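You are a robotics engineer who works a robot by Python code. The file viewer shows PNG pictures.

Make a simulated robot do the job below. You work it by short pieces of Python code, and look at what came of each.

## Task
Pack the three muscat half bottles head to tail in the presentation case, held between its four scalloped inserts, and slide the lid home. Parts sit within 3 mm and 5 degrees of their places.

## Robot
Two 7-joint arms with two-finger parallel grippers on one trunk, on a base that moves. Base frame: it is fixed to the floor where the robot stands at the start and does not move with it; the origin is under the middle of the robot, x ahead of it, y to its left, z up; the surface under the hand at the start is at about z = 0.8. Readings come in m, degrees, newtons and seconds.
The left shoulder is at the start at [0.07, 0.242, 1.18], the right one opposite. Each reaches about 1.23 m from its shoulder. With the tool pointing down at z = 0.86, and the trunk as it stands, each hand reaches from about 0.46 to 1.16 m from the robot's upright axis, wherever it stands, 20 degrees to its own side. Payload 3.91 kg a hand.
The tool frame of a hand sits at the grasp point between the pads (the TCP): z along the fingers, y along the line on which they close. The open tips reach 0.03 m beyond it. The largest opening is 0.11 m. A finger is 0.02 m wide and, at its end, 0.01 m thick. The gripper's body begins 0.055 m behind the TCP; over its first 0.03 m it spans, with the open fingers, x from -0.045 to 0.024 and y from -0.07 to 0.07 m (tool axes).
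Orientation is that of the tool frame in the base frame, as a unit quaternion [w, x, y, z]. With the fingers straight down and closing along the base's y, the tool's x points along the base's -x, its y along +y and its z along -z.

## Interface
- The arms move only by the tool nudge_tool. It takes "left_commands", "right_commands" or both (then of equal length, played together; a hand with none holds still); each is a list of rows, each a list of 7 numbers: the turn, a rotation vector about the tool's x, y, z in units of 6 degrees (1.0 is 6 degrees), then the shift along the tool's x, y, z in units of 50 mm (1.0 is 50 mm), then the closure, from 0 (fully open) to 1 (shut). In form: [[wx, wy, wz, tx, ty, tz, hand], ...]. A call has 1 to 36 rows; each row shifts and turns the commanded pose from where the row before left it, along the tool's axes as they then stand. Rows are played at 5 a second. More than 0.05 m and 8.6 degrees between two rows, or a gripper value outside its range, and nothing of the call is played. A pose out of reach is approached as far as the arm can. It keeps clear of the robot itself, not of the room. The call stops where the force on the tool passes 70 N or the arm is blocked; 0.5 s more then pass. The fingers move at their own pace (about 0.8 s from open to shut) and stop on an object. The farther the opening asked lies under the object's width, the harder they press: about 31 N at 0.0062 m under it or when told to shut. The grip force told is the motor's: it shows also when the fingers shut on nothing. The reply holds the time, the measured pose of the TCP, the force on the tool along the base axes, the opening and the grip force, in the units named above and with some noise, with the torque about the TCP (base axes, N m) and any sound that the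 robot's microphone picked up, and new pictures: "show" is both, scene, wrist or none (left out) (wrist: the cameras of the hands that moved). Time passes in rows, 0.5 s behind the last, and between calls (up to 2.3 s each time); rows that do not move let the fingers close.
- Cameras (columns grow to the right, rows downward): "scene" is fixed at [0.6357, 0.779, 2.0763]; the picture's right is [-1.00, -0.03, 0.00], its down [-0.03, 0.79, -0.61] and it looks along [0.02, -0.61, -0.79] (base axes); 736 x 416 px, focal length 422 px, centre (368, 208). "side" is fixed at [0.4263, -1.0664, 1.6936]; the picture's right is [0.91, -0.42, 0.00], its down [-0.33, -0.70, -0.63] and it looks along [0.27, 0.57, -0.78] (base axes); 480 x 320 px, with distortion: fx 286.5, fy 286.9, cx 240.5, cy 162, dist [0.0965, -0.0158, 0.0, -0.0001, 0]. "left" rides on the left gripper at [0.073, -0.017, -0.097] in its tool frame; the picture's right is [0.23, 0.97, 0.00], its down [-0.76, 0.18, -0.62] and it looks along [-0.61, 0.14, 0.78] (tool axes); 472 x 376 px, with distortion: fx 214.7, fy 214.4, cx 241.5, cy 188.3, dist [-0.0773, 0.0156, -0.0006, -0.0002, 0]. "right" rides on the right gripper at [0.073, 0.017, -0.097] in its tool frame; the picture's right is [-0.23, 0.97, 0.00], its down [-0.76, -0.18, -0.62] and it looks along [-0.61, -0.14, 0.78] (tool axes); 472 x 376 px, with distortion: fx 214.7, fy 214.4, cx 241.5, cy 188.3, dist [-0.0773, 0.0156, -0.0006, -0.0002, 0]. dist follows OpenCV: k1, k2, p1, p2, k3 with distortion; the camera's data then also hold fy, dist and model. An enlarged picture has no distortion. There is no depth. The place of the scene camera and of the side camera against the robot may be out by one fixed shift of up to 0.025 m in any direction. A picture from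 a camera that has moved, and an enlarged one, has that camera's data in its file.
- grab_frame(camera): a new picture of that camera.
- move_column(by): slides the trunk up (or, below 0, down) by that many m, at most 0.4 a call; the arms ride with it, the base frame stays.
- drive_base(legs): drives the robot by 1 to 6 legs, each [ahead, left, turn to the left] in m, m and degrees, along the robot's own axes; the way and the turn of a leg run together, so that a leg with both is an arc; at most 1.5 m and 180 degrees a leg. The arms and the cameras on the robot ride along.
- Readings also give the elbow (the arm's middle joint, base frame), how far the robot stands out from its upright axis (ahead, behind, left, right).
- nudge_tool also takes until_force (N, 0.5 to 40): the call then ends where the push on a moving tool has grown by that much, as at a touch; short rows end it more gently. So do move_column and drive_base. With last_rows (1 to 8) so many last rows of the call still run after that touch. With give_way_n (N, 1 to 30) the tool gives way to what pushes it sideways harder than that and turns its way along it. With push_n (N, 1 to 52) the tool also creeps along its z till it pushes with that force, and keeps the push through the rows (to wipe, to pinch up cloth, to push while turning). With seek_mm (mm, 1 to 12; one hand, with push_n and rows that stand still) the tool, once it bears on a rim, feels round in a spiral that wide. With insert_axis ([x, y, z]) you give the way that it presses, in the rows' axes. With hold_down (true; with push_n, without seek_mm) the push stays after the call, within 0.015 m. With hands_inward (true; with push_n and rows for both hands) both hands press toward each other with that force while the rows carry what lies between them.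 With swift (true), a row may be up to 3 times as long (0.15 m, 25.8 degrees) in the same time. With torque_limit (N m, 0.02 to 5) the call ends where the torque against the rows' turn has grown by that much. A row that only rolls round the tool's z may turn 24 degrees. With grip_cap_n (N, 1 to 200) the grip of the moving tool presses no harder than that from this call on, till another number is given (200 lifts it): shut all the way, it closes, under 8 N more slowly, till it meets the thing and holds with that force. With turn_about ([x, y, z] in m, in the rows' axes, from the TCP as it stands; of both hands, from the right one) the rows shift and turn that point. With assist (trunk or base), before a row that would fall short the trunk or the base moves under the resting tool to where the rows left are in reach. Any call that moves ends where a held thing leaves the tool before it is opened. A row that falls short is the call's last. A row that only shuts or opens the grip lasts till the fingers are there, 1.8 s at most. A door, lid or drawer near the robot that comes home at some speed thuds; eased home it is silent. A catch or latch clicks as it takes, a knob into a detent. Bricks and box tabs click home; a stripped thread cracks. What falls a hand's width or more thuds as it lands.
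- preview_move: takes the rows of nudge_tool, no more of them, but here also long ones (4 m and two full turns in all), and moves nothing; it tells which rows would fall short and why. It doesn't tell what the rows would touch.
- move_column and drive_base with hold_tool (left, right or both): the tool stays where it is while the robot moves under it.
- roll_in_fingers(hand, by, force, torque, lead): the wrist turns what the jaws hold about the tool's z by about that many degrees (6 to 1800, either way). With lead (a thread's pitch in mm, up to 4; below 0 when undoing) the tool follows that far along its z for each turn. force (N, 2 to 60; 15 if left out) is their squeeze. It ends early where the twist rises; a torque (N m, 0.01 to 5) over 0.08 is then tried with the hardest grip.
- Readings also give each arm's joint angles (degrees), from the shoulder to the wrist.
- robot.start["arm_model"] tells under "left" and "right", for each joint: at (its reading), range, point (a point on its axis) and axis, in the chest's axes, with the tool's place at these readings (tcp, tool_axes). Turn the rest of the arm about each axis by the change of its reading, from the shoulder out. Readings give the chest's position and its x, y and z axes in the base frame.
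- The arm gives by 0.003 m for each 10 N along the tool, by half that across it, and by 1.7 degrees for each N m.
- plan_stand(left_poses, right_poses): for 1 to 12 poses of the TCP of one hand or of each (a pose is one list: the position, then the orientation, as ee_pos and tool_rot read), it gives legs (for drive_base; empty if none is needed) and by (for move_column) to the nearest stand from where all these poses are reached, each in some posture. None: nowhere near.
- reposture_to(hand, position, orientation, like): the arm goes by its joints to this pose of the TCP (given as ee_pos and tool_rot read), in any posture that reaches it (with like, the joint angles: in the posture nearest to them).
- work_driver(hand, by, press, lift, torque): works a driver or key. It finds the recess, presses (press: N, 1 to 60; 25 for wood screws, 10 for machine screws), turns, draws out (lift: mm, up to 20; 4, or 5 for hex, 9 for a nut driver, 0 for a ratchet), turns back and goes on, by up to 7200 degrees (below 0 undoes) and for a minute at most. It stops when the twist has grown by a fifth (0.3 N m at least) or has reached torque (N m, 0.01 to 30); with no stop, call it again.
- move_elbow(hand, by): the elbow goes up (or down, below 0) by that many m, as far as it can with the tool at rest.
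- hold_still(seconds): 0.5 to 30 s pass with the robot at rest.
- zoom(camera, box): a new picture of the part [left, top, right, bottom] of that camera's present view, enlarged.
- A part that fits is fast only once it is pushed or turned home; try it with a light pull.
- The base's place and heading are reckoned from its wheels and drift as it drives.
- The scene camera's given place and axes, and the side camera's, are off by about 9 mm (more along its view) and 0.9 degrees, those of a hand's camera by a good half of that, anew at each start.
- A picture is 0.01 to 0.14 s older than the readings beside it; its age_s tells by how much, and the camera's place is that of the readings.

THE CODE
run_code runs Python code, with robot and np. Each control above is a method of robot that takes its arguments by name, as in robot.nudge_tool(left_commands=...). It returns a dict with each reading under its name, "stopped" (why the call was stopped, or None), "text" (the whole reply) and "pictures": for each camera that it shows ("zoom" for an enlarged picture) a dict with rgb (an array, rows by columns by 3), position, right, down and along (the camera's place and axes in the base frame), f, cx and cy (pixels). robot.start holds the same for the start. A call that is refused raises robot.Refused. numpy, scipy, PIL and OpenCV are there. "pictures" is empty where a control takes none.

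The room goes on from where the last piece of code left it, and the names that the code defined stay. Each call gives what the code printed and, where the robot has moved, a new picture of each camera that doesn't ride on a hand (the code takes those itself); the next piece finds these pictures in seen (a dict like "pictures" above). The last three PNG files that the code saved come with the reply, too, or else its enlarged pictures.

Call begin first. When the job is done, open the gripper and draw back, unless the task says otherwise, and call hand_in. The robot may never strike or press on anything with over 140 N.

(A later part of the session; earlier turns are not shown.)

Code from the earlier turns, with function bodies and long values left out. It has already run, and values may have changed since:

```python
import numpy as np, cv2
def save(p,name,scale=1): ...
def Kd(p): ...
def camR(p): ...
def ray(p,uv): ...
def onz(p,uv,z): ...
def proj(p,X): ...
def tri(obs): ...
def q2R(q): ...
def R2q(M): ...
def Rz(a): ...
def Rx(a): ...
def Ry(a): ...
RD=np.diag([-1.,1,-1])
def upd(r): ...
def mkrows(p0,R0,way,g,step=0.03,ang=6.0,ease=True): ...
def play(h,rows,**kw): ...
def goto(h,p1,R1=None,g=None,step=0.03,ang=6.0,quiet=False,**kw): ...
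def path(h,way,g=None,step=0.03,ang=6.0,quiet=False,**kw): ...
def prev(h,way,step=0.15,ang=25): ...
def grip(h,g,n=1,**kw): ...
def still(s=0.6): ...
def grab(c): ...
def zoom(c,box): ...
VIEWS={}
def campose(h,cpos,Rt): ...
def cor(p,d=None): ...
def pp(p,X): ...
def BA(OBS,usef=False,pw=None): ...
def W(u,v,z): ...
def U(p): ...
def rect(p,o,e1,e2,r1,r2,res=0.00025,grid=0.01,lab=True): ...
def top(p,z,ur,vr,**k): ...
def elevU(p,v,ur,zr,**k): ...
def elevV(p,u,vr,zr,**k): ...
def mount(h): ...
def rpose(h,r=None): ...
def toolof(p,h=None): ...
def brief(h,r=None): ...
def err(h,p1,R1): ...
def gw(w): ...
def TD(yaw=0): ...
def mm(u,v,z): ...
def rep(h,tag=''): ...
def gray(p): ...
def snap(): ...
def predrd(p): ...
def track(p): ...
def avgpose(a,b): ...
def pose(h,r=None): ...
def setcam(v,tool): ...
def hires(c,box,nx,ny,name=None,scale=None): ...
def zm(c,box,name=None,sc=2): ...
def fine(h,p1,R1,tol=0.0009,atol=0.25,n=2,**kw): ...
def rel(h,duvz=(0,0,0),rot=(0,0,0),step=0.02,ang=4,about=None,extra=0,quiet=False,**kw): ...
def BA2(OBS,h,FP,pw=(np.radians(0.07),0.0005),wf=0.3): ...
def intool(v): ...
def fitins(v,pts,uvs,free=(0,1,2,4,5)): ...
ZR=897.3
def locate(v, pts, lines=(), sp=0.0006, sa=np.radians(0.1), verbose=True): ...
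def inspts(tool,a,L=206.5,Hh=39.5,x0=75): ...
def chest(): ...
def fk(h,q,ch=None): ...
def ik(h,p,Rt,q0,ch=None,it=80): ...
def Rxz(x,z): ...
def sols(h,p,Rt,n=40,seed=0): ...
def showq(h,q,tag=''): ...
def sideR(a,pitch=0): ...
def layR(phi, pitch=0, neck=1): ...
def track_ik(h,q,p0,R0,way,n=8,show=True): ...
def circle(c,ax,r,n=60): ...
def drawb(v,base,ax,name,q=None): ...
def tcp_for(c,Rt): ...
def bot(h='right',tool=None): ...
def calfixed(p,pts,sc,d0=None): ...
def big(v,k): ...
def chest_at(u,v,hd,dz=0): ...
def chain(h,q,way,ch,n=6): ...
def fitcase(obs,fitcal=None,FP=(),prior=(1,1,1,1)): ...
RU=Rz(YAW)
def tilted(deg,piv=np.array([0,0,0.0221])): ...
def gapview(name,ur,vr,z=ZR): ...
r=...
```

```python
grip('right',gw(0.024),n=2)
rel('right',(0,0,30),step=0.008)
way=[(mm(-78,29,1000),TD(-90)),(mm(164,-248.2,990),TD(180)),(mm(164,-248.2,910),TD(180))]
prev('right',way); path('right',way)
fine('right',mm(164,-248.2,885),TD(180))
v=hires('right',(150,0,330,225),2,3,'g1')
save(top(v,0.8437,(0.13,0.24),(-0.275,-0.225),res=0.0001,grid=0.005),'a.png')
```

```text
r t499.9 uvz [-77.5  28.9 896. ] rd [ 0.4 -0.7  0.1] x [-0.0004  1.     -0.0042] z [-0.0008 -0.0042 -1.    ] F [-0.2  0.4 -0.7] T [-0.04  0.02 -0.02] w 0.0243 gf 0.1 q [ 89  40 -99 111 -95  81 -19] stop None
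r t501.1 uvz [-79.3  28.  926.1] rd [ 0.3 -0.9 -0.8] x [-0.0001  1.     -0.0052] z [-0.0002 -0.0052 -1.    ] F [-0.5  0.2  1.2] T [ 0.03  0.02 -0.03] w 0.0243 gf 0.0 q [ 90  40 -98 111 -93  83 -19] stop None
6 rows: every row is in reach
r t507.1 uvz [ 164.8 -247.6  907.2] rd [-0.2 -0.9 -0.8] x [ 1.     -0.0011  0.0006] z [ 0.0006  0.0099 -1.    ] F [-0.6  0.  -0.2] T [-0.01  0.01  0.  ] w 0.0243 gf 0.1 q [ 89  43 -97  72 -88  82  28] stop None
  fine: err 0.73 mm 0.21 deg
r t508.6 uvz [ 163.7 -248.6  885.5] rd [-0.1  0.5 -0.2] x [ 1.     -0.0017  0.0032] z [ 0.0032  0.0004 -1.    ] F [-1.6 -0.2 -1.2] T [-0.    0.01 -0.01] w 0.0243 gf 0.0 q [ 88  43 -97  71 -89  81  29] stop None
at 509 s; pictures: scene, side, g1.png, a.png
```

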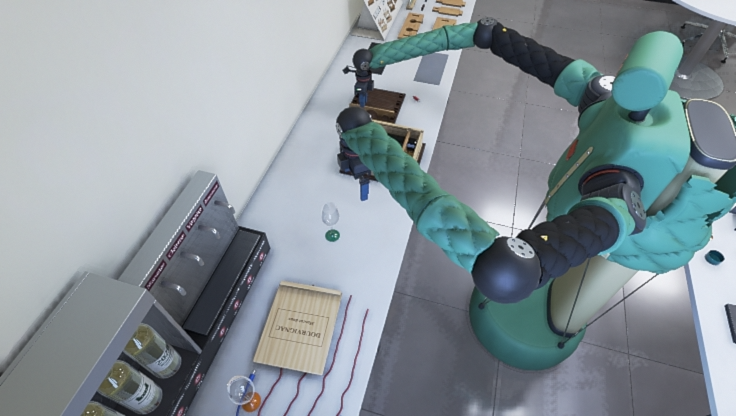

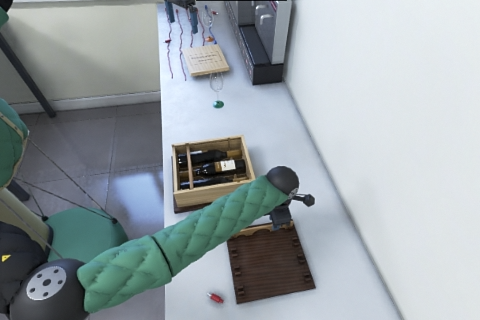

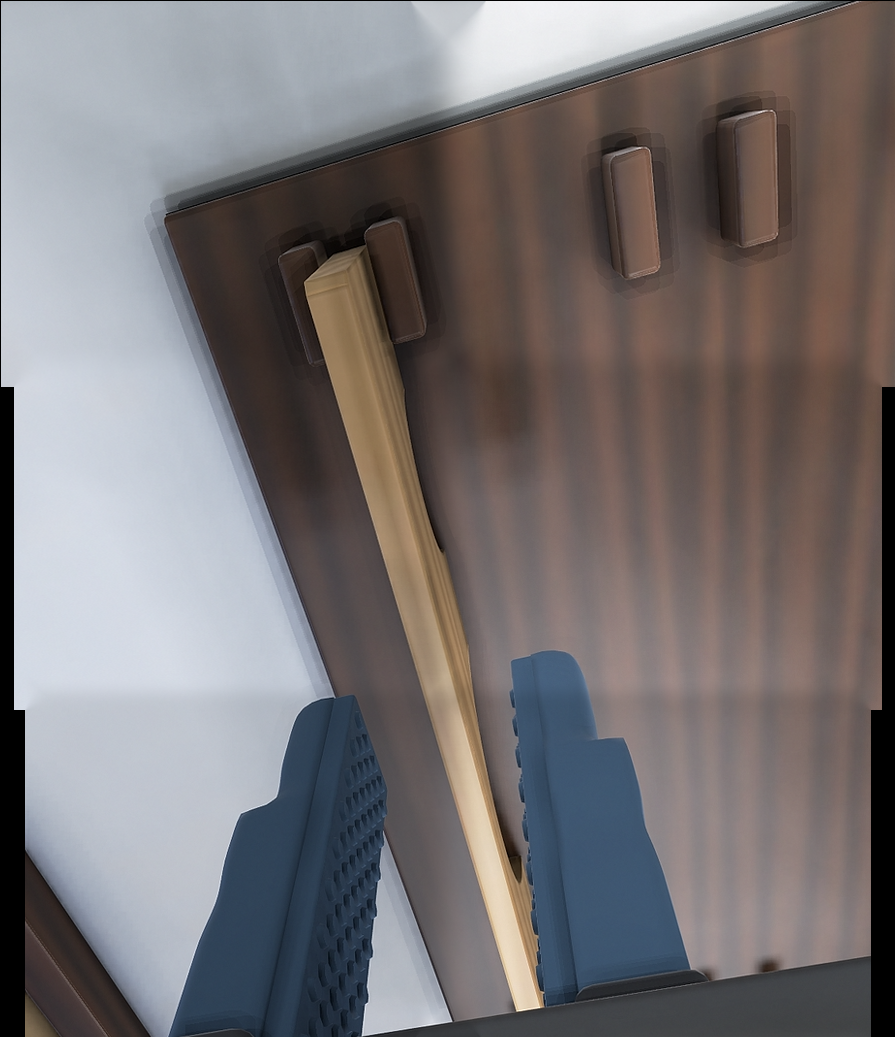

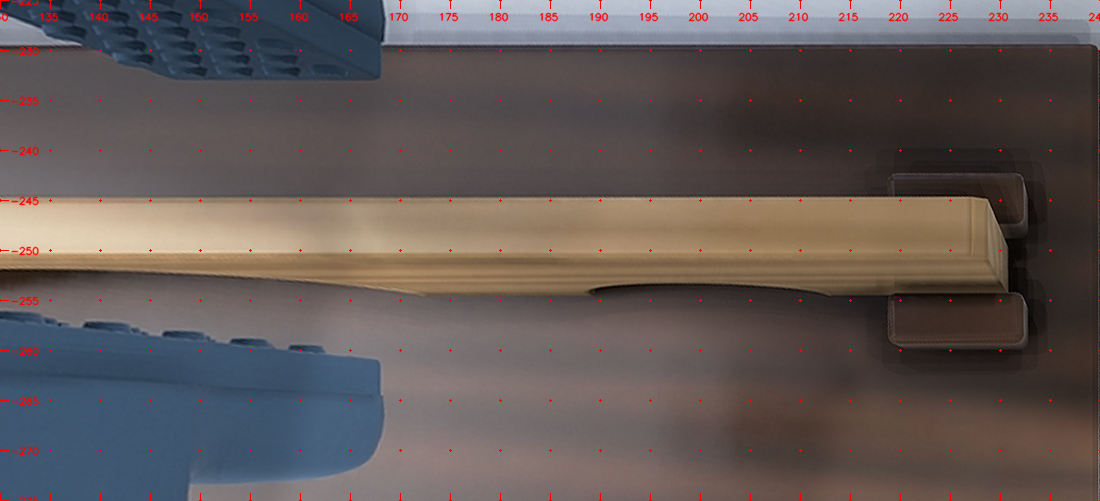

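```python
goto('right',mm(162,-247.7,854),TD(180),step=0.008,until_force=5)
fine('right',mm(162,-247.7,854),TD(180),until_force=5)
bx=(175,30,295,125)
ims=[zm('right',bx)['rgb']]
play('right',[[0,0,0,0,0,0,gw(0.012)]]); grip('right',1.0,n=3)
ims.append(zm('right',bx)['rgb'])
rel('right',(0,0,6),step=0.002,extra=2); rel('right',(0,0,16),step=0.002,extra=2); ims.append(zm('right',bx)['rgb'])
save(np.hstack(ims),'a.png')
rel('right',(0,0,110),step=0.02)
way=[(mm(78.2,35.5,990),TD(-90))]
prev('right',way); path('right',way,step=0.025,ang=5)
fine('right',mm(78.2,35.5,955),TD(-90))
v=hires('right',(150,0,330,225),2,3,'g4')
```

```text
r t510.5 uvz [ 161.7 -247.8  853.8] rd [-0.  -0.5 -1.1] x [ 1.      0.0024 -0.0035] z [-0.0035 -0.0011 -1.    ] F [ 0.4 -0.4  0.2] T [0. 0. 0.] w 0.0243 gf 0.0 q [ 86  42 -97  71 -90  79  28] stop None
  fine: err 0.38 mm 0.25 deg
r t510.5 uvz [ 161.7 -247.8  853.8] rd [-0.  -0.5 -1.1] x [ 1.      0.0024 -0.0035] z [-0.0035 -0.0011 -1.    ] F [ 0.4 -0.4  0.2] T [0. 0. 0.] w 0.0243 gf 0.0 q [ 86  42 -97  71 -90  79  28] stop None
r t512.0 uvz [ 161.8 -247.2  854.1] rd [ 0.  -0.5 -1.1] x [ 1.      0.0022 -0.004 ] z [-0.004  -0.0027 -1.    ] F [-0.  -0.6  1.9] T [-0.04 -0.    0.02] w 0.0053 gf 31.3 q [ 86  42 -97  71 -90  79  28] stop None
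r t513.3 uvz [ 162.1 -247.5  860.7] rd [-0.2 -0.3 -0.8] x [ 1.      0.0041 -0.0051] z [-0.0051 -0.0021 -1.    ] F [-0.   0.1 -0.2] T [ 0.01 -0.04 -0.02] w 0.0053 gf 30.7 q [ 86  42 -97  71 -90  80  28] stop None
r t515.6 uvz [ 162.3 -246.6  875.7] rd [ 0.4 -0.8  0.1] x [ 1.      0.0022 -0.0041] z [-0.0041 -0.0012 -1.    ] F [ 0.5 -0.2 -0.8] T [ 0.02 -0.01  0.01] w 0.0053 gf 30.8 q [ 87  43 -97  71 -89  81  28] stop None
r t517.5 uvz [ 160.8 -246.9  986.4] rd [-0.4 -0.7 -0.4] x [ 1.      0.003  -0.0049] z [-0.0049 -0.0017 -1.    ] F [-0.2  0.3 -1. ] T [ 0.02 -0.04  0.  ] w 0.0053 gf 30.9 q [ 94  44 -96  73 -87  88  29] stop None
4 rows: every row is in reach
r t522.3 uvz [ 80.3  34.5 988.1] rd [ 0.1 -0.4 -0.3] x [-0.0024  1.     -0.0038] z [ 0.0058 -0.0038 -1.    ] F [ 0.5  0.3 -0.3] T [ 0.04 -0.02 -0.06] w 0.0053 gf 30.9 q [ 92  32 -94  88 -88  88 -34] stop None
  fine: err 0.58 mm 0.21 deg
r t523.9 uvz [ 77.8  35.9 954.8] rd [ 0.4 -0.9 -0.2] x [-0.0028  1.      0.0023] z [ 0.0001  0.0023 -1.    ] F [ 0.5 -0.1 -0.1] T [0.01 0.02 0.04] w 0.0053 gf 30.9 q [ 90  32 -94  88 -90  86 -34] stop None
at 524 s; pictures: scene, side, a.png, g4.png
```

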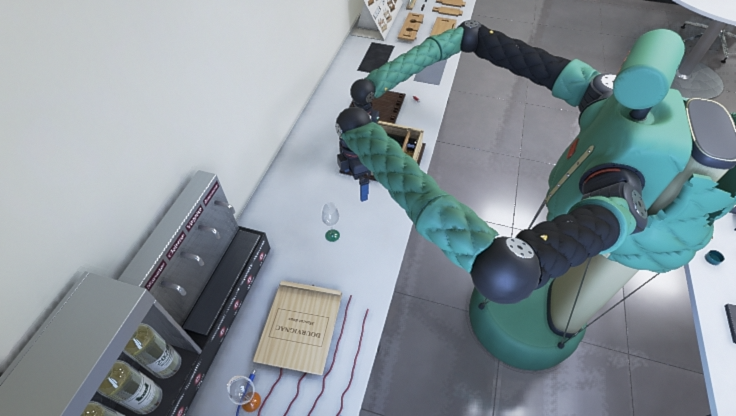

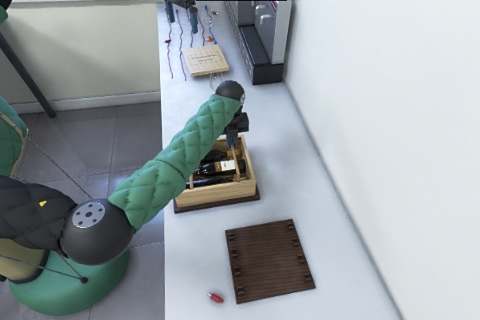

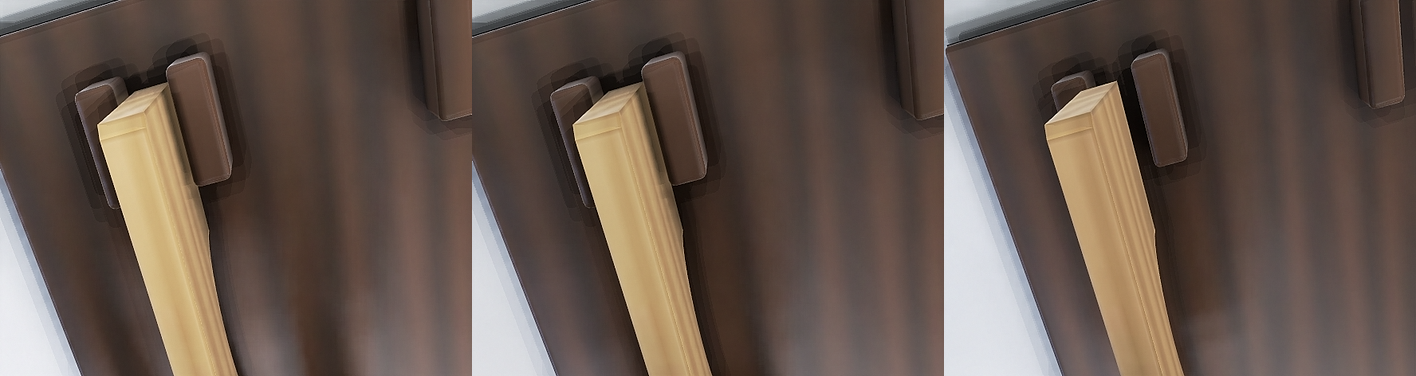

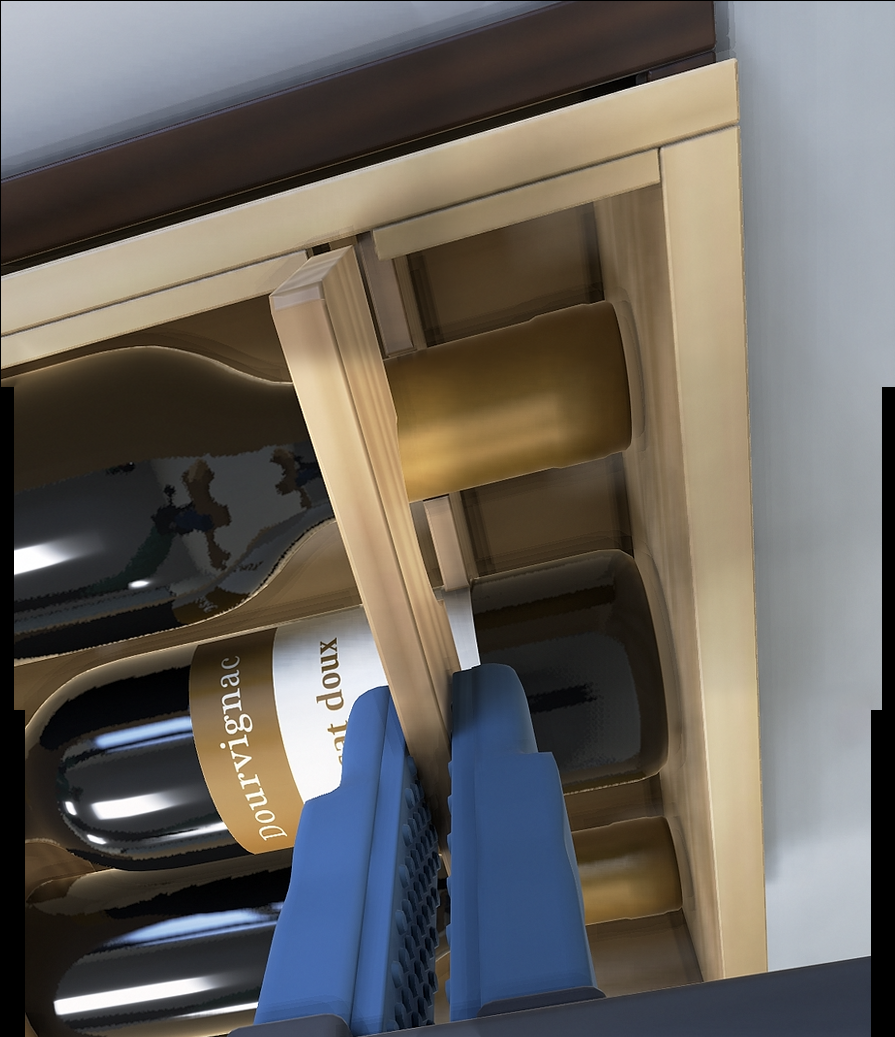

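```python
P2=[(66,-3,1.5),(66,3,1.5),(66,3,39.5),(66,-3,39.5),(13.7,3,39.5)]
aI=fitins(VIEWS['g4'],P2,[(270,296),(322,281),(352,246),(312,257),(443,601)],free=(0,1,2))
q=locate(VIEWS['g4'],[((83.2,100.3,ZR),(380,259)),((83.2,104.2,ZR),(372,231)),((124.7,100.3,ZR),(660,181)),((124.7,104.2,ZR),(659,148)),((135,110.7,ZR),(737,58)),((73.2,104.2,ZR),(306,250))],
  [((-100,104.2,ZR),(0,104.2,ZR),(0,337)),((-100,100.3,ZR),(0,100.3,ZR),(0,366)),((135,-100,ZR),(135,0,ZR),(768,970)),((135,-100,ZR),(135,0,ZR),(744,300))])
inspts(q['tool'],aI,x0=66,L=207.2)
```

```text
t mm [0.79 0.17 9.26] rot [0. 0. 0.] res [-1.9  0.2 -0.2 -0.3  1.5  0.   0.2  1.1  1.3 -1.1]
shift uvz [ 0.13  0.55 -0.4 ] rot [ 0.02  0.02 -0.01] res [-0.4  1.4 -0.  -1.4  3.3 -1.   1.9 -2.1 -1.4  3.2  0.1 -1.3 -0.1 -2.5  1.1  0.4]
   +x top [ 77.95 103.24 945.28]
   +x bot [ 77.94 103.34 905.78]
   -x top [  78.51 -103.96  944.72]
   -x bot [  78.5  -103.86  905.22]
at 524 s; pictures: none, as the robot has not moved
```

```python
bx=(190,25,280,95)
rel('right',(0,0.3,-6),step=0.0015,until_force=3,extra=2)
v=gapview('a.png',(0.06,0.10),(0.0875,0.115))
r=rel('right',(0,0,-6),step=0.0008,until_force=3,extra=2)
v=gapview('b.png',(0.06,0.10),(0.0875,0.115))
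save(zoom('side',(215,145,260,195)),'c.png',2)
```

```text
r t525.7 uvz [ 78.2  37.8 949.3] rd [ 0.  -1.1 -0.1] x [0.0063 1.     0.0023] z [-0.0006  0.0023 -1.    ] F [-0.  -1.1 -0.9] T [ 0.01  0.04 -0.01] w 0.0053 gf 31.1 q [ 90  31 -94  88 -90  85 -33] stop None
STOPPED: stopped in row 8 (right hand): the force on the tool changed by as much as was asked; the commanded pose now lies on the row's line, as far along as the tool got
r t527.8 uvz [ 77.4  37.  947.5] rd [ 0.2 -0.5 -0.3] x [0.0064 0.9999 0.0086] z [-0.0004  0.0086 -1.    ] F [ 0.1 -0.3  0.8] T [0.09 0.02 0.03] w 0.0053 gf 30.9 q [ 90  31 -94  88 -90  85 -33] stop stopped in row 8 (right hand): the force on the tool changed by as much as was asked; the commanded pose now lies on the row's line, as far along as the tool got
at 528 s; pictures: scene, side, a.png, b.png, c.png
```

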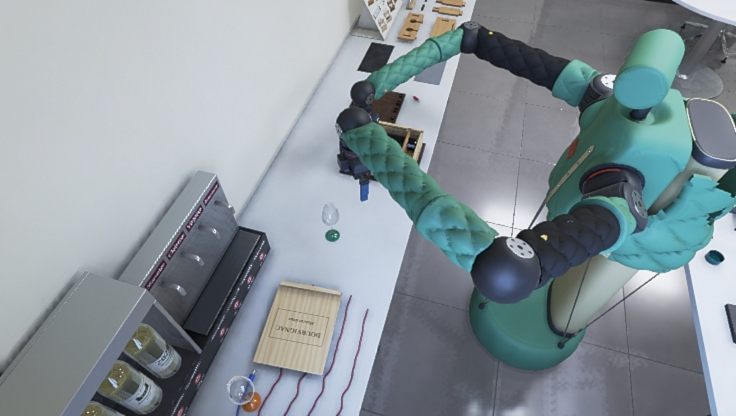

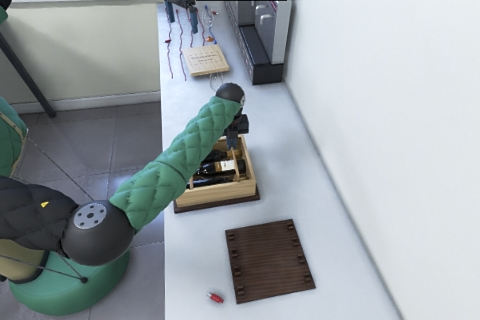

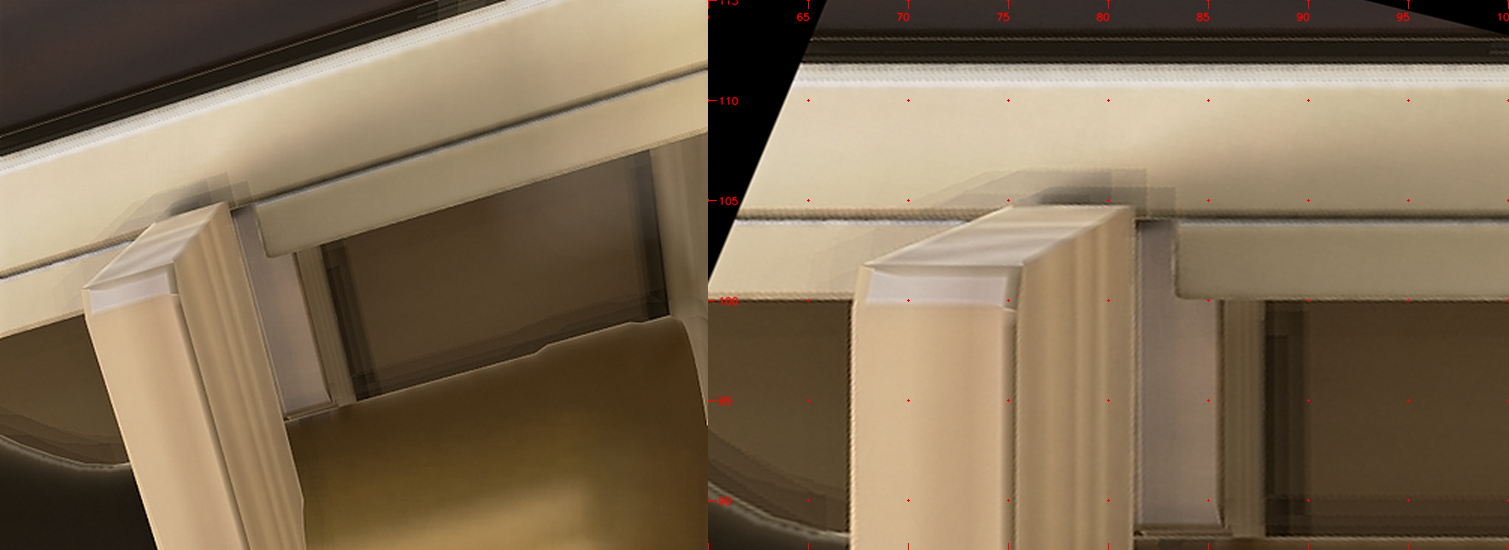

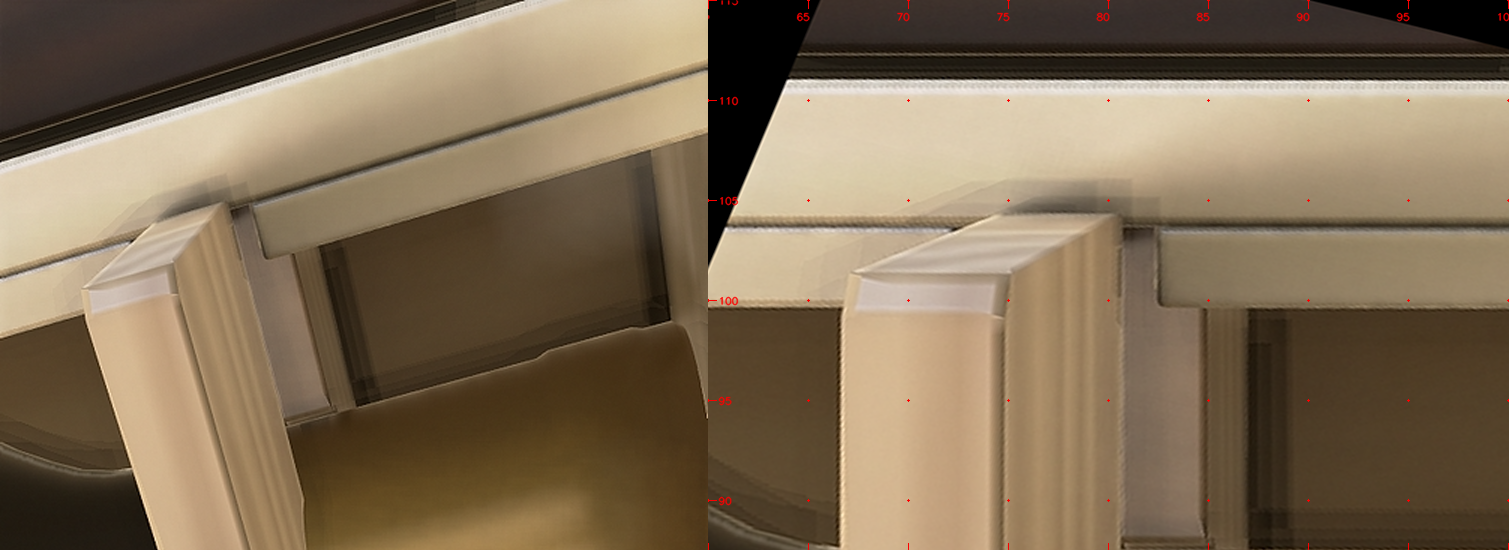

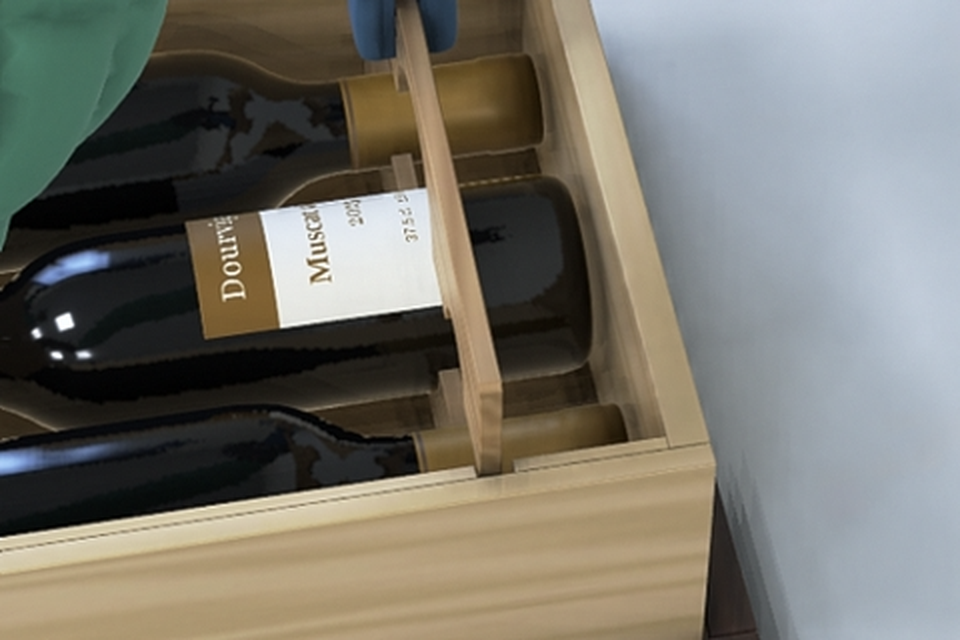

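```python
rel('right',(0,0,1.5),step=0.0008,extra=1,quiet=True)
rel('right',(0.2,-1.1,0),rot=(0,0,0.2),step=0.0006,extra=3)
v=gapview('a.png',(0.06,0.10),(0.0875,0.115))
```

```text
r t529.5 uvz [ 76.7  36.  947.8] rd [ 0.9 -0.   0.6] x [-0.0034  1.     -0.0022] z [ 0.0004 -0.0022 -1.    ] F [-0.1  0.2 -0.7] T [-0.01  0.01  0.02] w 0.0053 gf 30.9 q [ 90  31 -94  88 -90  85 -34] stop None
at 530 s; pictures: scene, side, a.png
```

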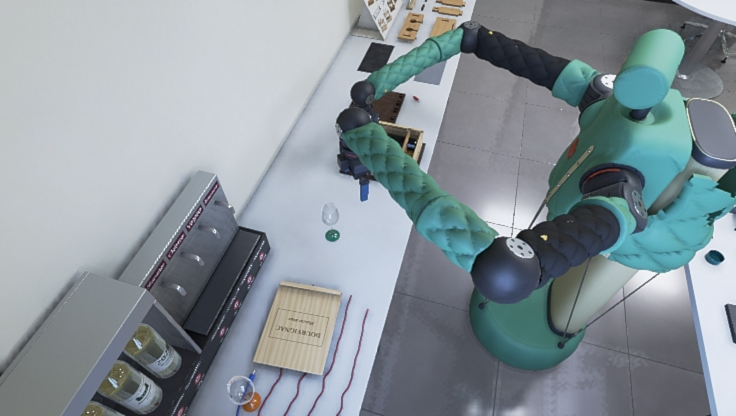

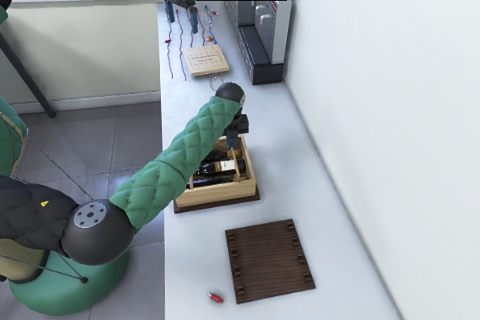

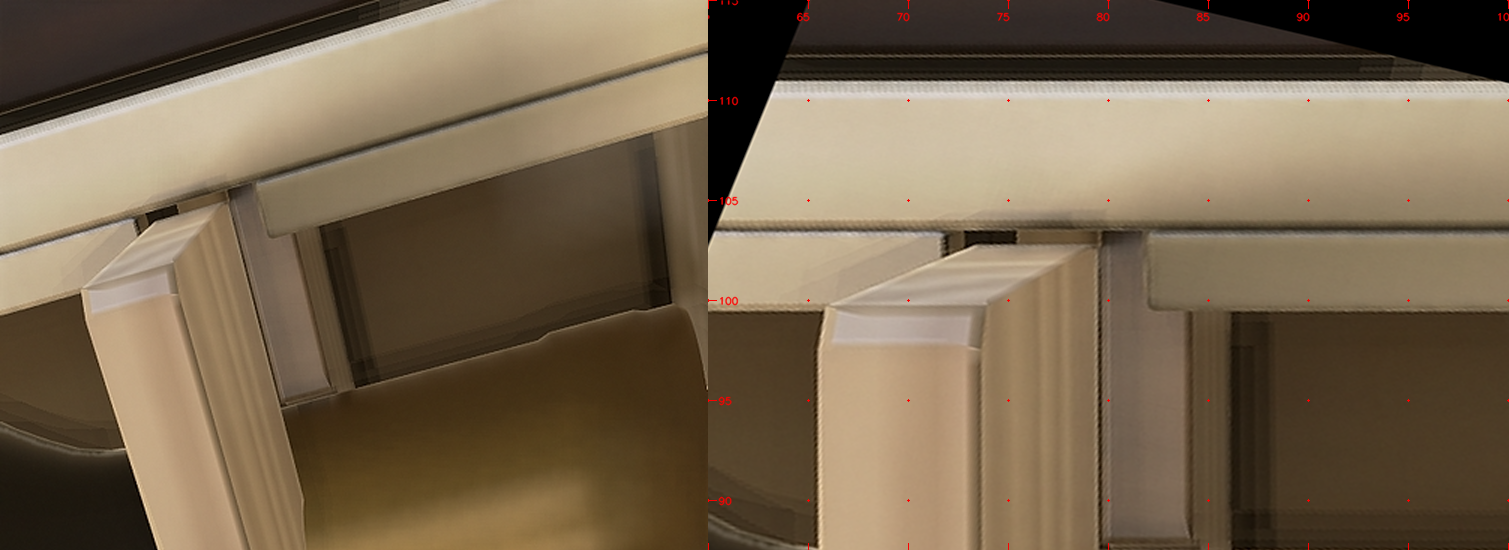

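```python
r=rel('right',(0.2,0,-6),step=0.0008,until_force=3.5,extra=2)
v=gapview('a.png',(0.06,0.10),(0.0875,0.115))
if not r['stopped']:
    r=rel('right',(0,0,-14),step=0.001,until_force=5,extra=2)
    v=gapview('b.png',(0.06,0.10),(0.0875,0.115))
save(zoom('side',(215,145,260,195)),'c.png',2)
```

```text
r t532.1 uvz [ 77.2  36.3 940.8] rd [ 0.7 -0.8  0. ] x [-0.0028  1.     -0.0018] z [-0.0002 -0.0018 -1.    ] F [-0.  -0.7 -0.5] T [-0.    0.01  0.01] w 0.0053 gf 31.4 q [ 90  31 -94  88 -91  85 -34] stop None
r t535.7 uvz [ 79.   36.7 927.3] rd [ 0.2 -1.3 -0.1] x [-0.002  1.    -0.002] z [ 0.0009 -0.002  -1.    ] F [-1.  -0.6 -0.1] T [ 0.05  0.   -0.01] w 0.0053 gf 30.8 q [ 89  31 -95  88 -91  84 -34] stop None
at 536 s; pictures: scene, side, a.png, b.png, c.png
```

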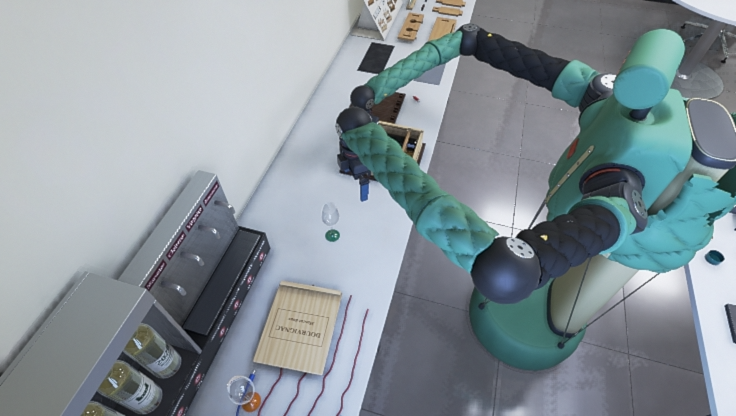

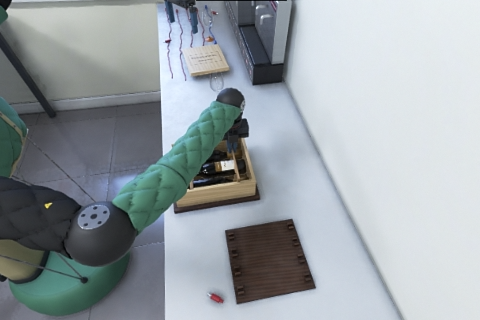

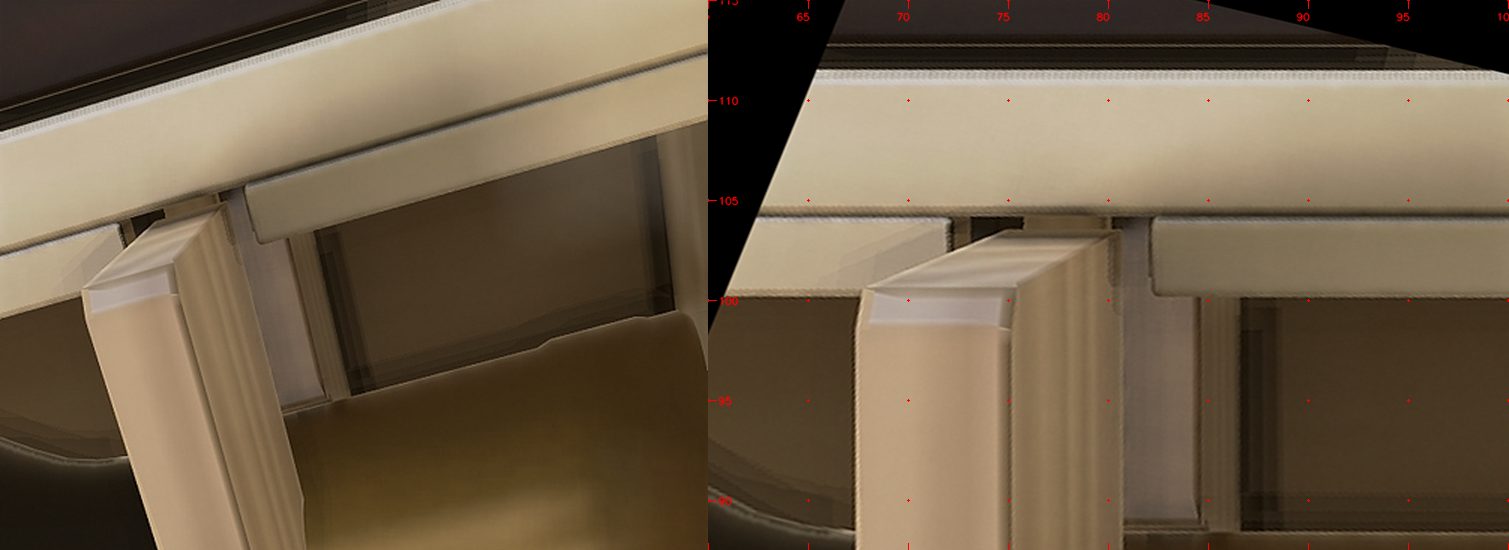

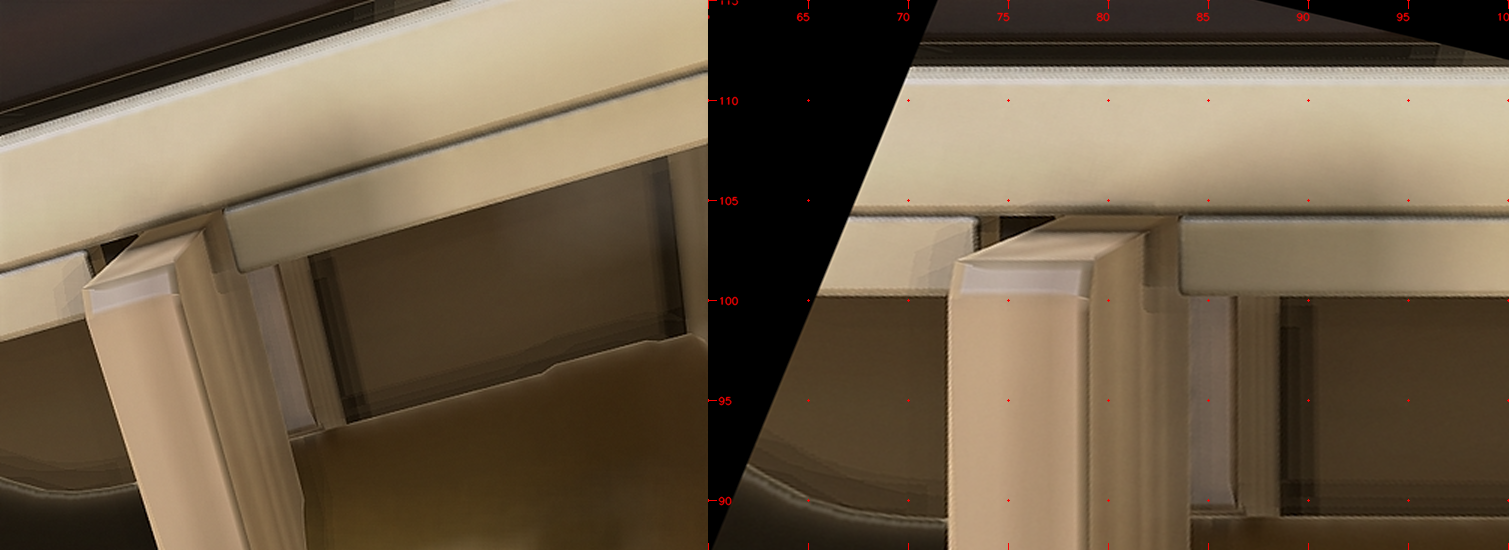

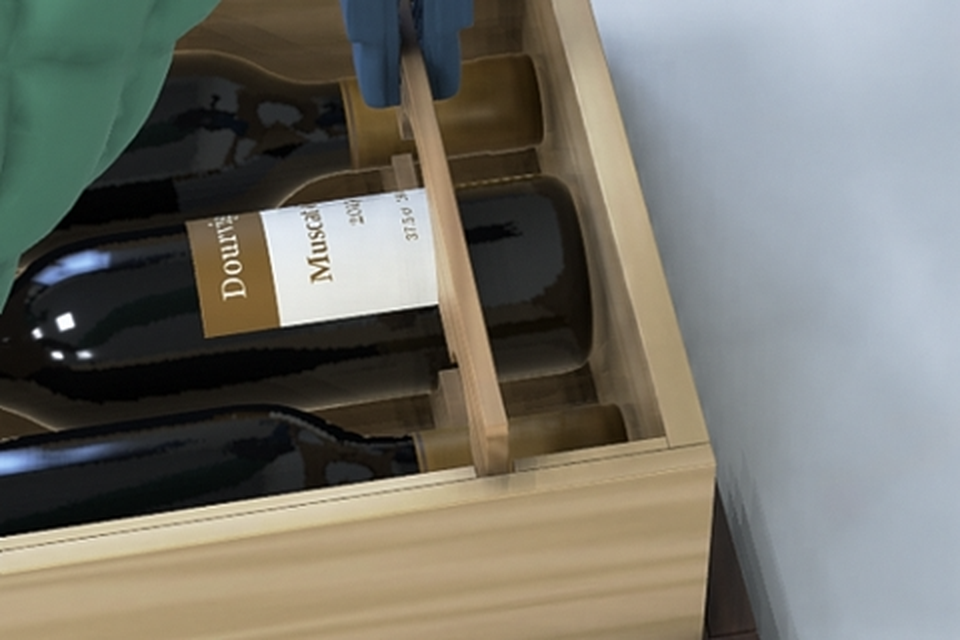

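```python
r=rel('right',(-0.2,0,-24),step=0.0012,until_force=6,extra=3)
if not r['stopped']:
    r=rel('right',(0,0,-12),step=0.0008,until_force=6,extra=3)
still(1); brief('right')
save(zoom('side',(215,145,260,195)),'c.png',2)
```

```text
r t540.9 uvz [ 77.3  36.5 906.2] rd [-0.  -0.9 -0.7] x [-0.0014  1.     -0.0012] z [ 0.0016 -0.0012 -1.    ] F [ 2.  -0.5  0. ] T [ 0.07 -0.01 -0.04] w 0.0053 gf 31.3 q [ 88  31 -95  88 -92  83 -34] stop None
STOPPED: stopped in row 16 (right hand): the force on the tool changed by as much as was asked; the commanded pose now lies on the row's line, as far along as the tool got
r t544.6 uvz [ 78.8  36.2 895.7] rd [ 0.7 -0.7 -0.1] x [-0.0024  1.     -0.0043] z [ 0.0005 -0.0043 -1.    ] F [-0.5 -0.1  1.2] T [-0.14 -0.02 -0.04] w 0.0053 gf 31.2 q [ 87  31 -95  87 -93  83 -34] stop stopped in row 16 (right hand): the force on the tool changed by as much as was asked; the commanded pose now lies on the row's line, as far along as the tool got
r t545.6 uvz [ 78.8  36.4 895.7] rd [ 0.7 -0.7 -0.1] x [-0.0024  1.     -0.0043] z [ 0.0008 -0.0043 -1.    ] F [-1.2 -1.2  1.2] T [-0.08  0.02 -0.04] w 0.0053 gf 30.6 q [ 87  31 -95  87 -93  83 -34] stop None
at 546 s; pictures: scene, side, c.png
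```

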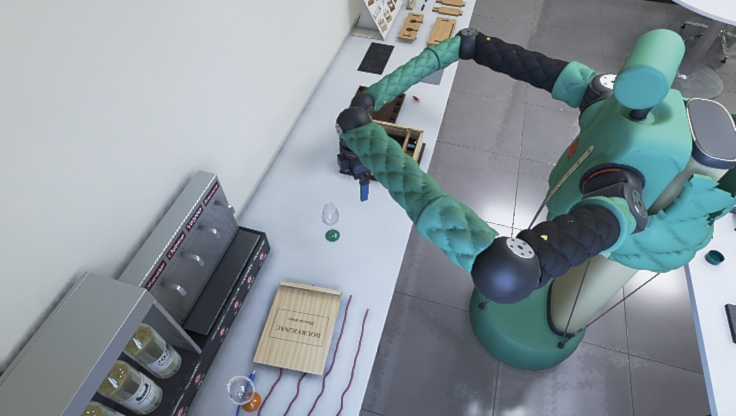

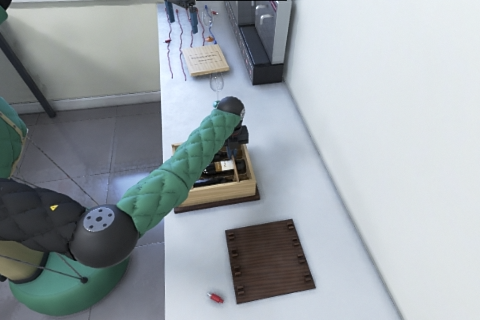

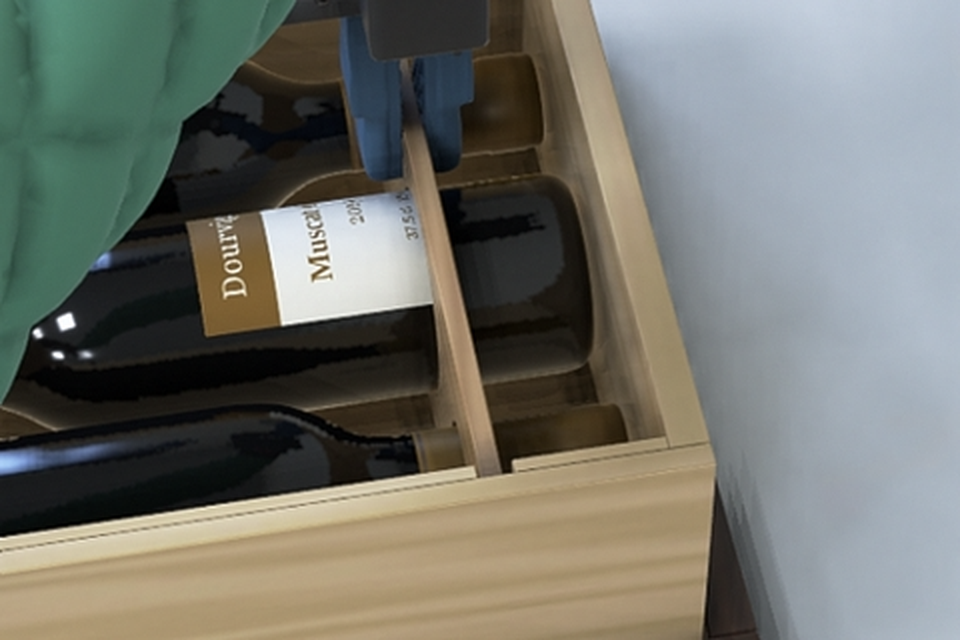

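```python
grip('right',gw(0.022),n=2)
rel('right',(0,0,30),step=0.008)
Rv=RU@Rz(180)@Ry(10)@RD
way=[(mm(78,36,1000),TD(-90)),(campose('right',mm(60,0,1230),Rv),Rv)]
prev('right',way); path('right',way); grip('right',0.0,n=2); still()
v=hires('right',(130,0,350,215),3,3,'c7')
save(top(v,0.886,(-0.145,0.145),(-0.12,0.12),res=0.00022),'a.png')
```

```text
r t546.4 uvz [ 79.2  36.7 895.2] rd [ 0.6 -0.7 -0.1] x [-0.0029  1.      0.0025] z [-0.0031  0.0025 -1.    ] F [0.7 0.3 0.4] T [-0.03 -0.01 -0.02] w 0.0222 gf 0.0 q [ 87  31 -95  87 -92  83 -34] stop None
r t547.8 uvz [ 78.2  36.3 925.4] rd [ 0.  -0.8 -1.5] x [-0.0033  1.      0.0021] z [-0.0036  0.0021 -1.    ] F [0.7 0.7 0. ] T [ 0.01 -0.01  0.02] w 0.0222 gf 0.0 q [ 88  31 -94  88 -91  84 -34] stop None
5 rows: every row is in reach
r t552.2 uvz [   4.2   19.5 1122.5] rd [ 0.1 -0.1  0. ] x [0.985  0.0033 0.1727] z [ 0.1727 -0.0062 -0.985 ] F [-0.4  0.6  0.2] T [0.02 0.05 0.  ] w 0.0222 gf 0.1 q [101  38 -90 104 -90  90  65] stop None
r t553.6 uvz [   4.2   17.8 1121.8] rd [-0.8 -1.   0.2] x [ 0.9848 -0.0057  0.1739] z [ 0.1739  0.0019 -0.9848] F [-0.4  0.1 -0.2] T [ 0.02 -0.03  0.  ] w 0.1097 gf 0.1 q [101  39 -90 104 -90  90  65] stop None
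at 554 s; pictures: scene, side, c7.png, a.png
```

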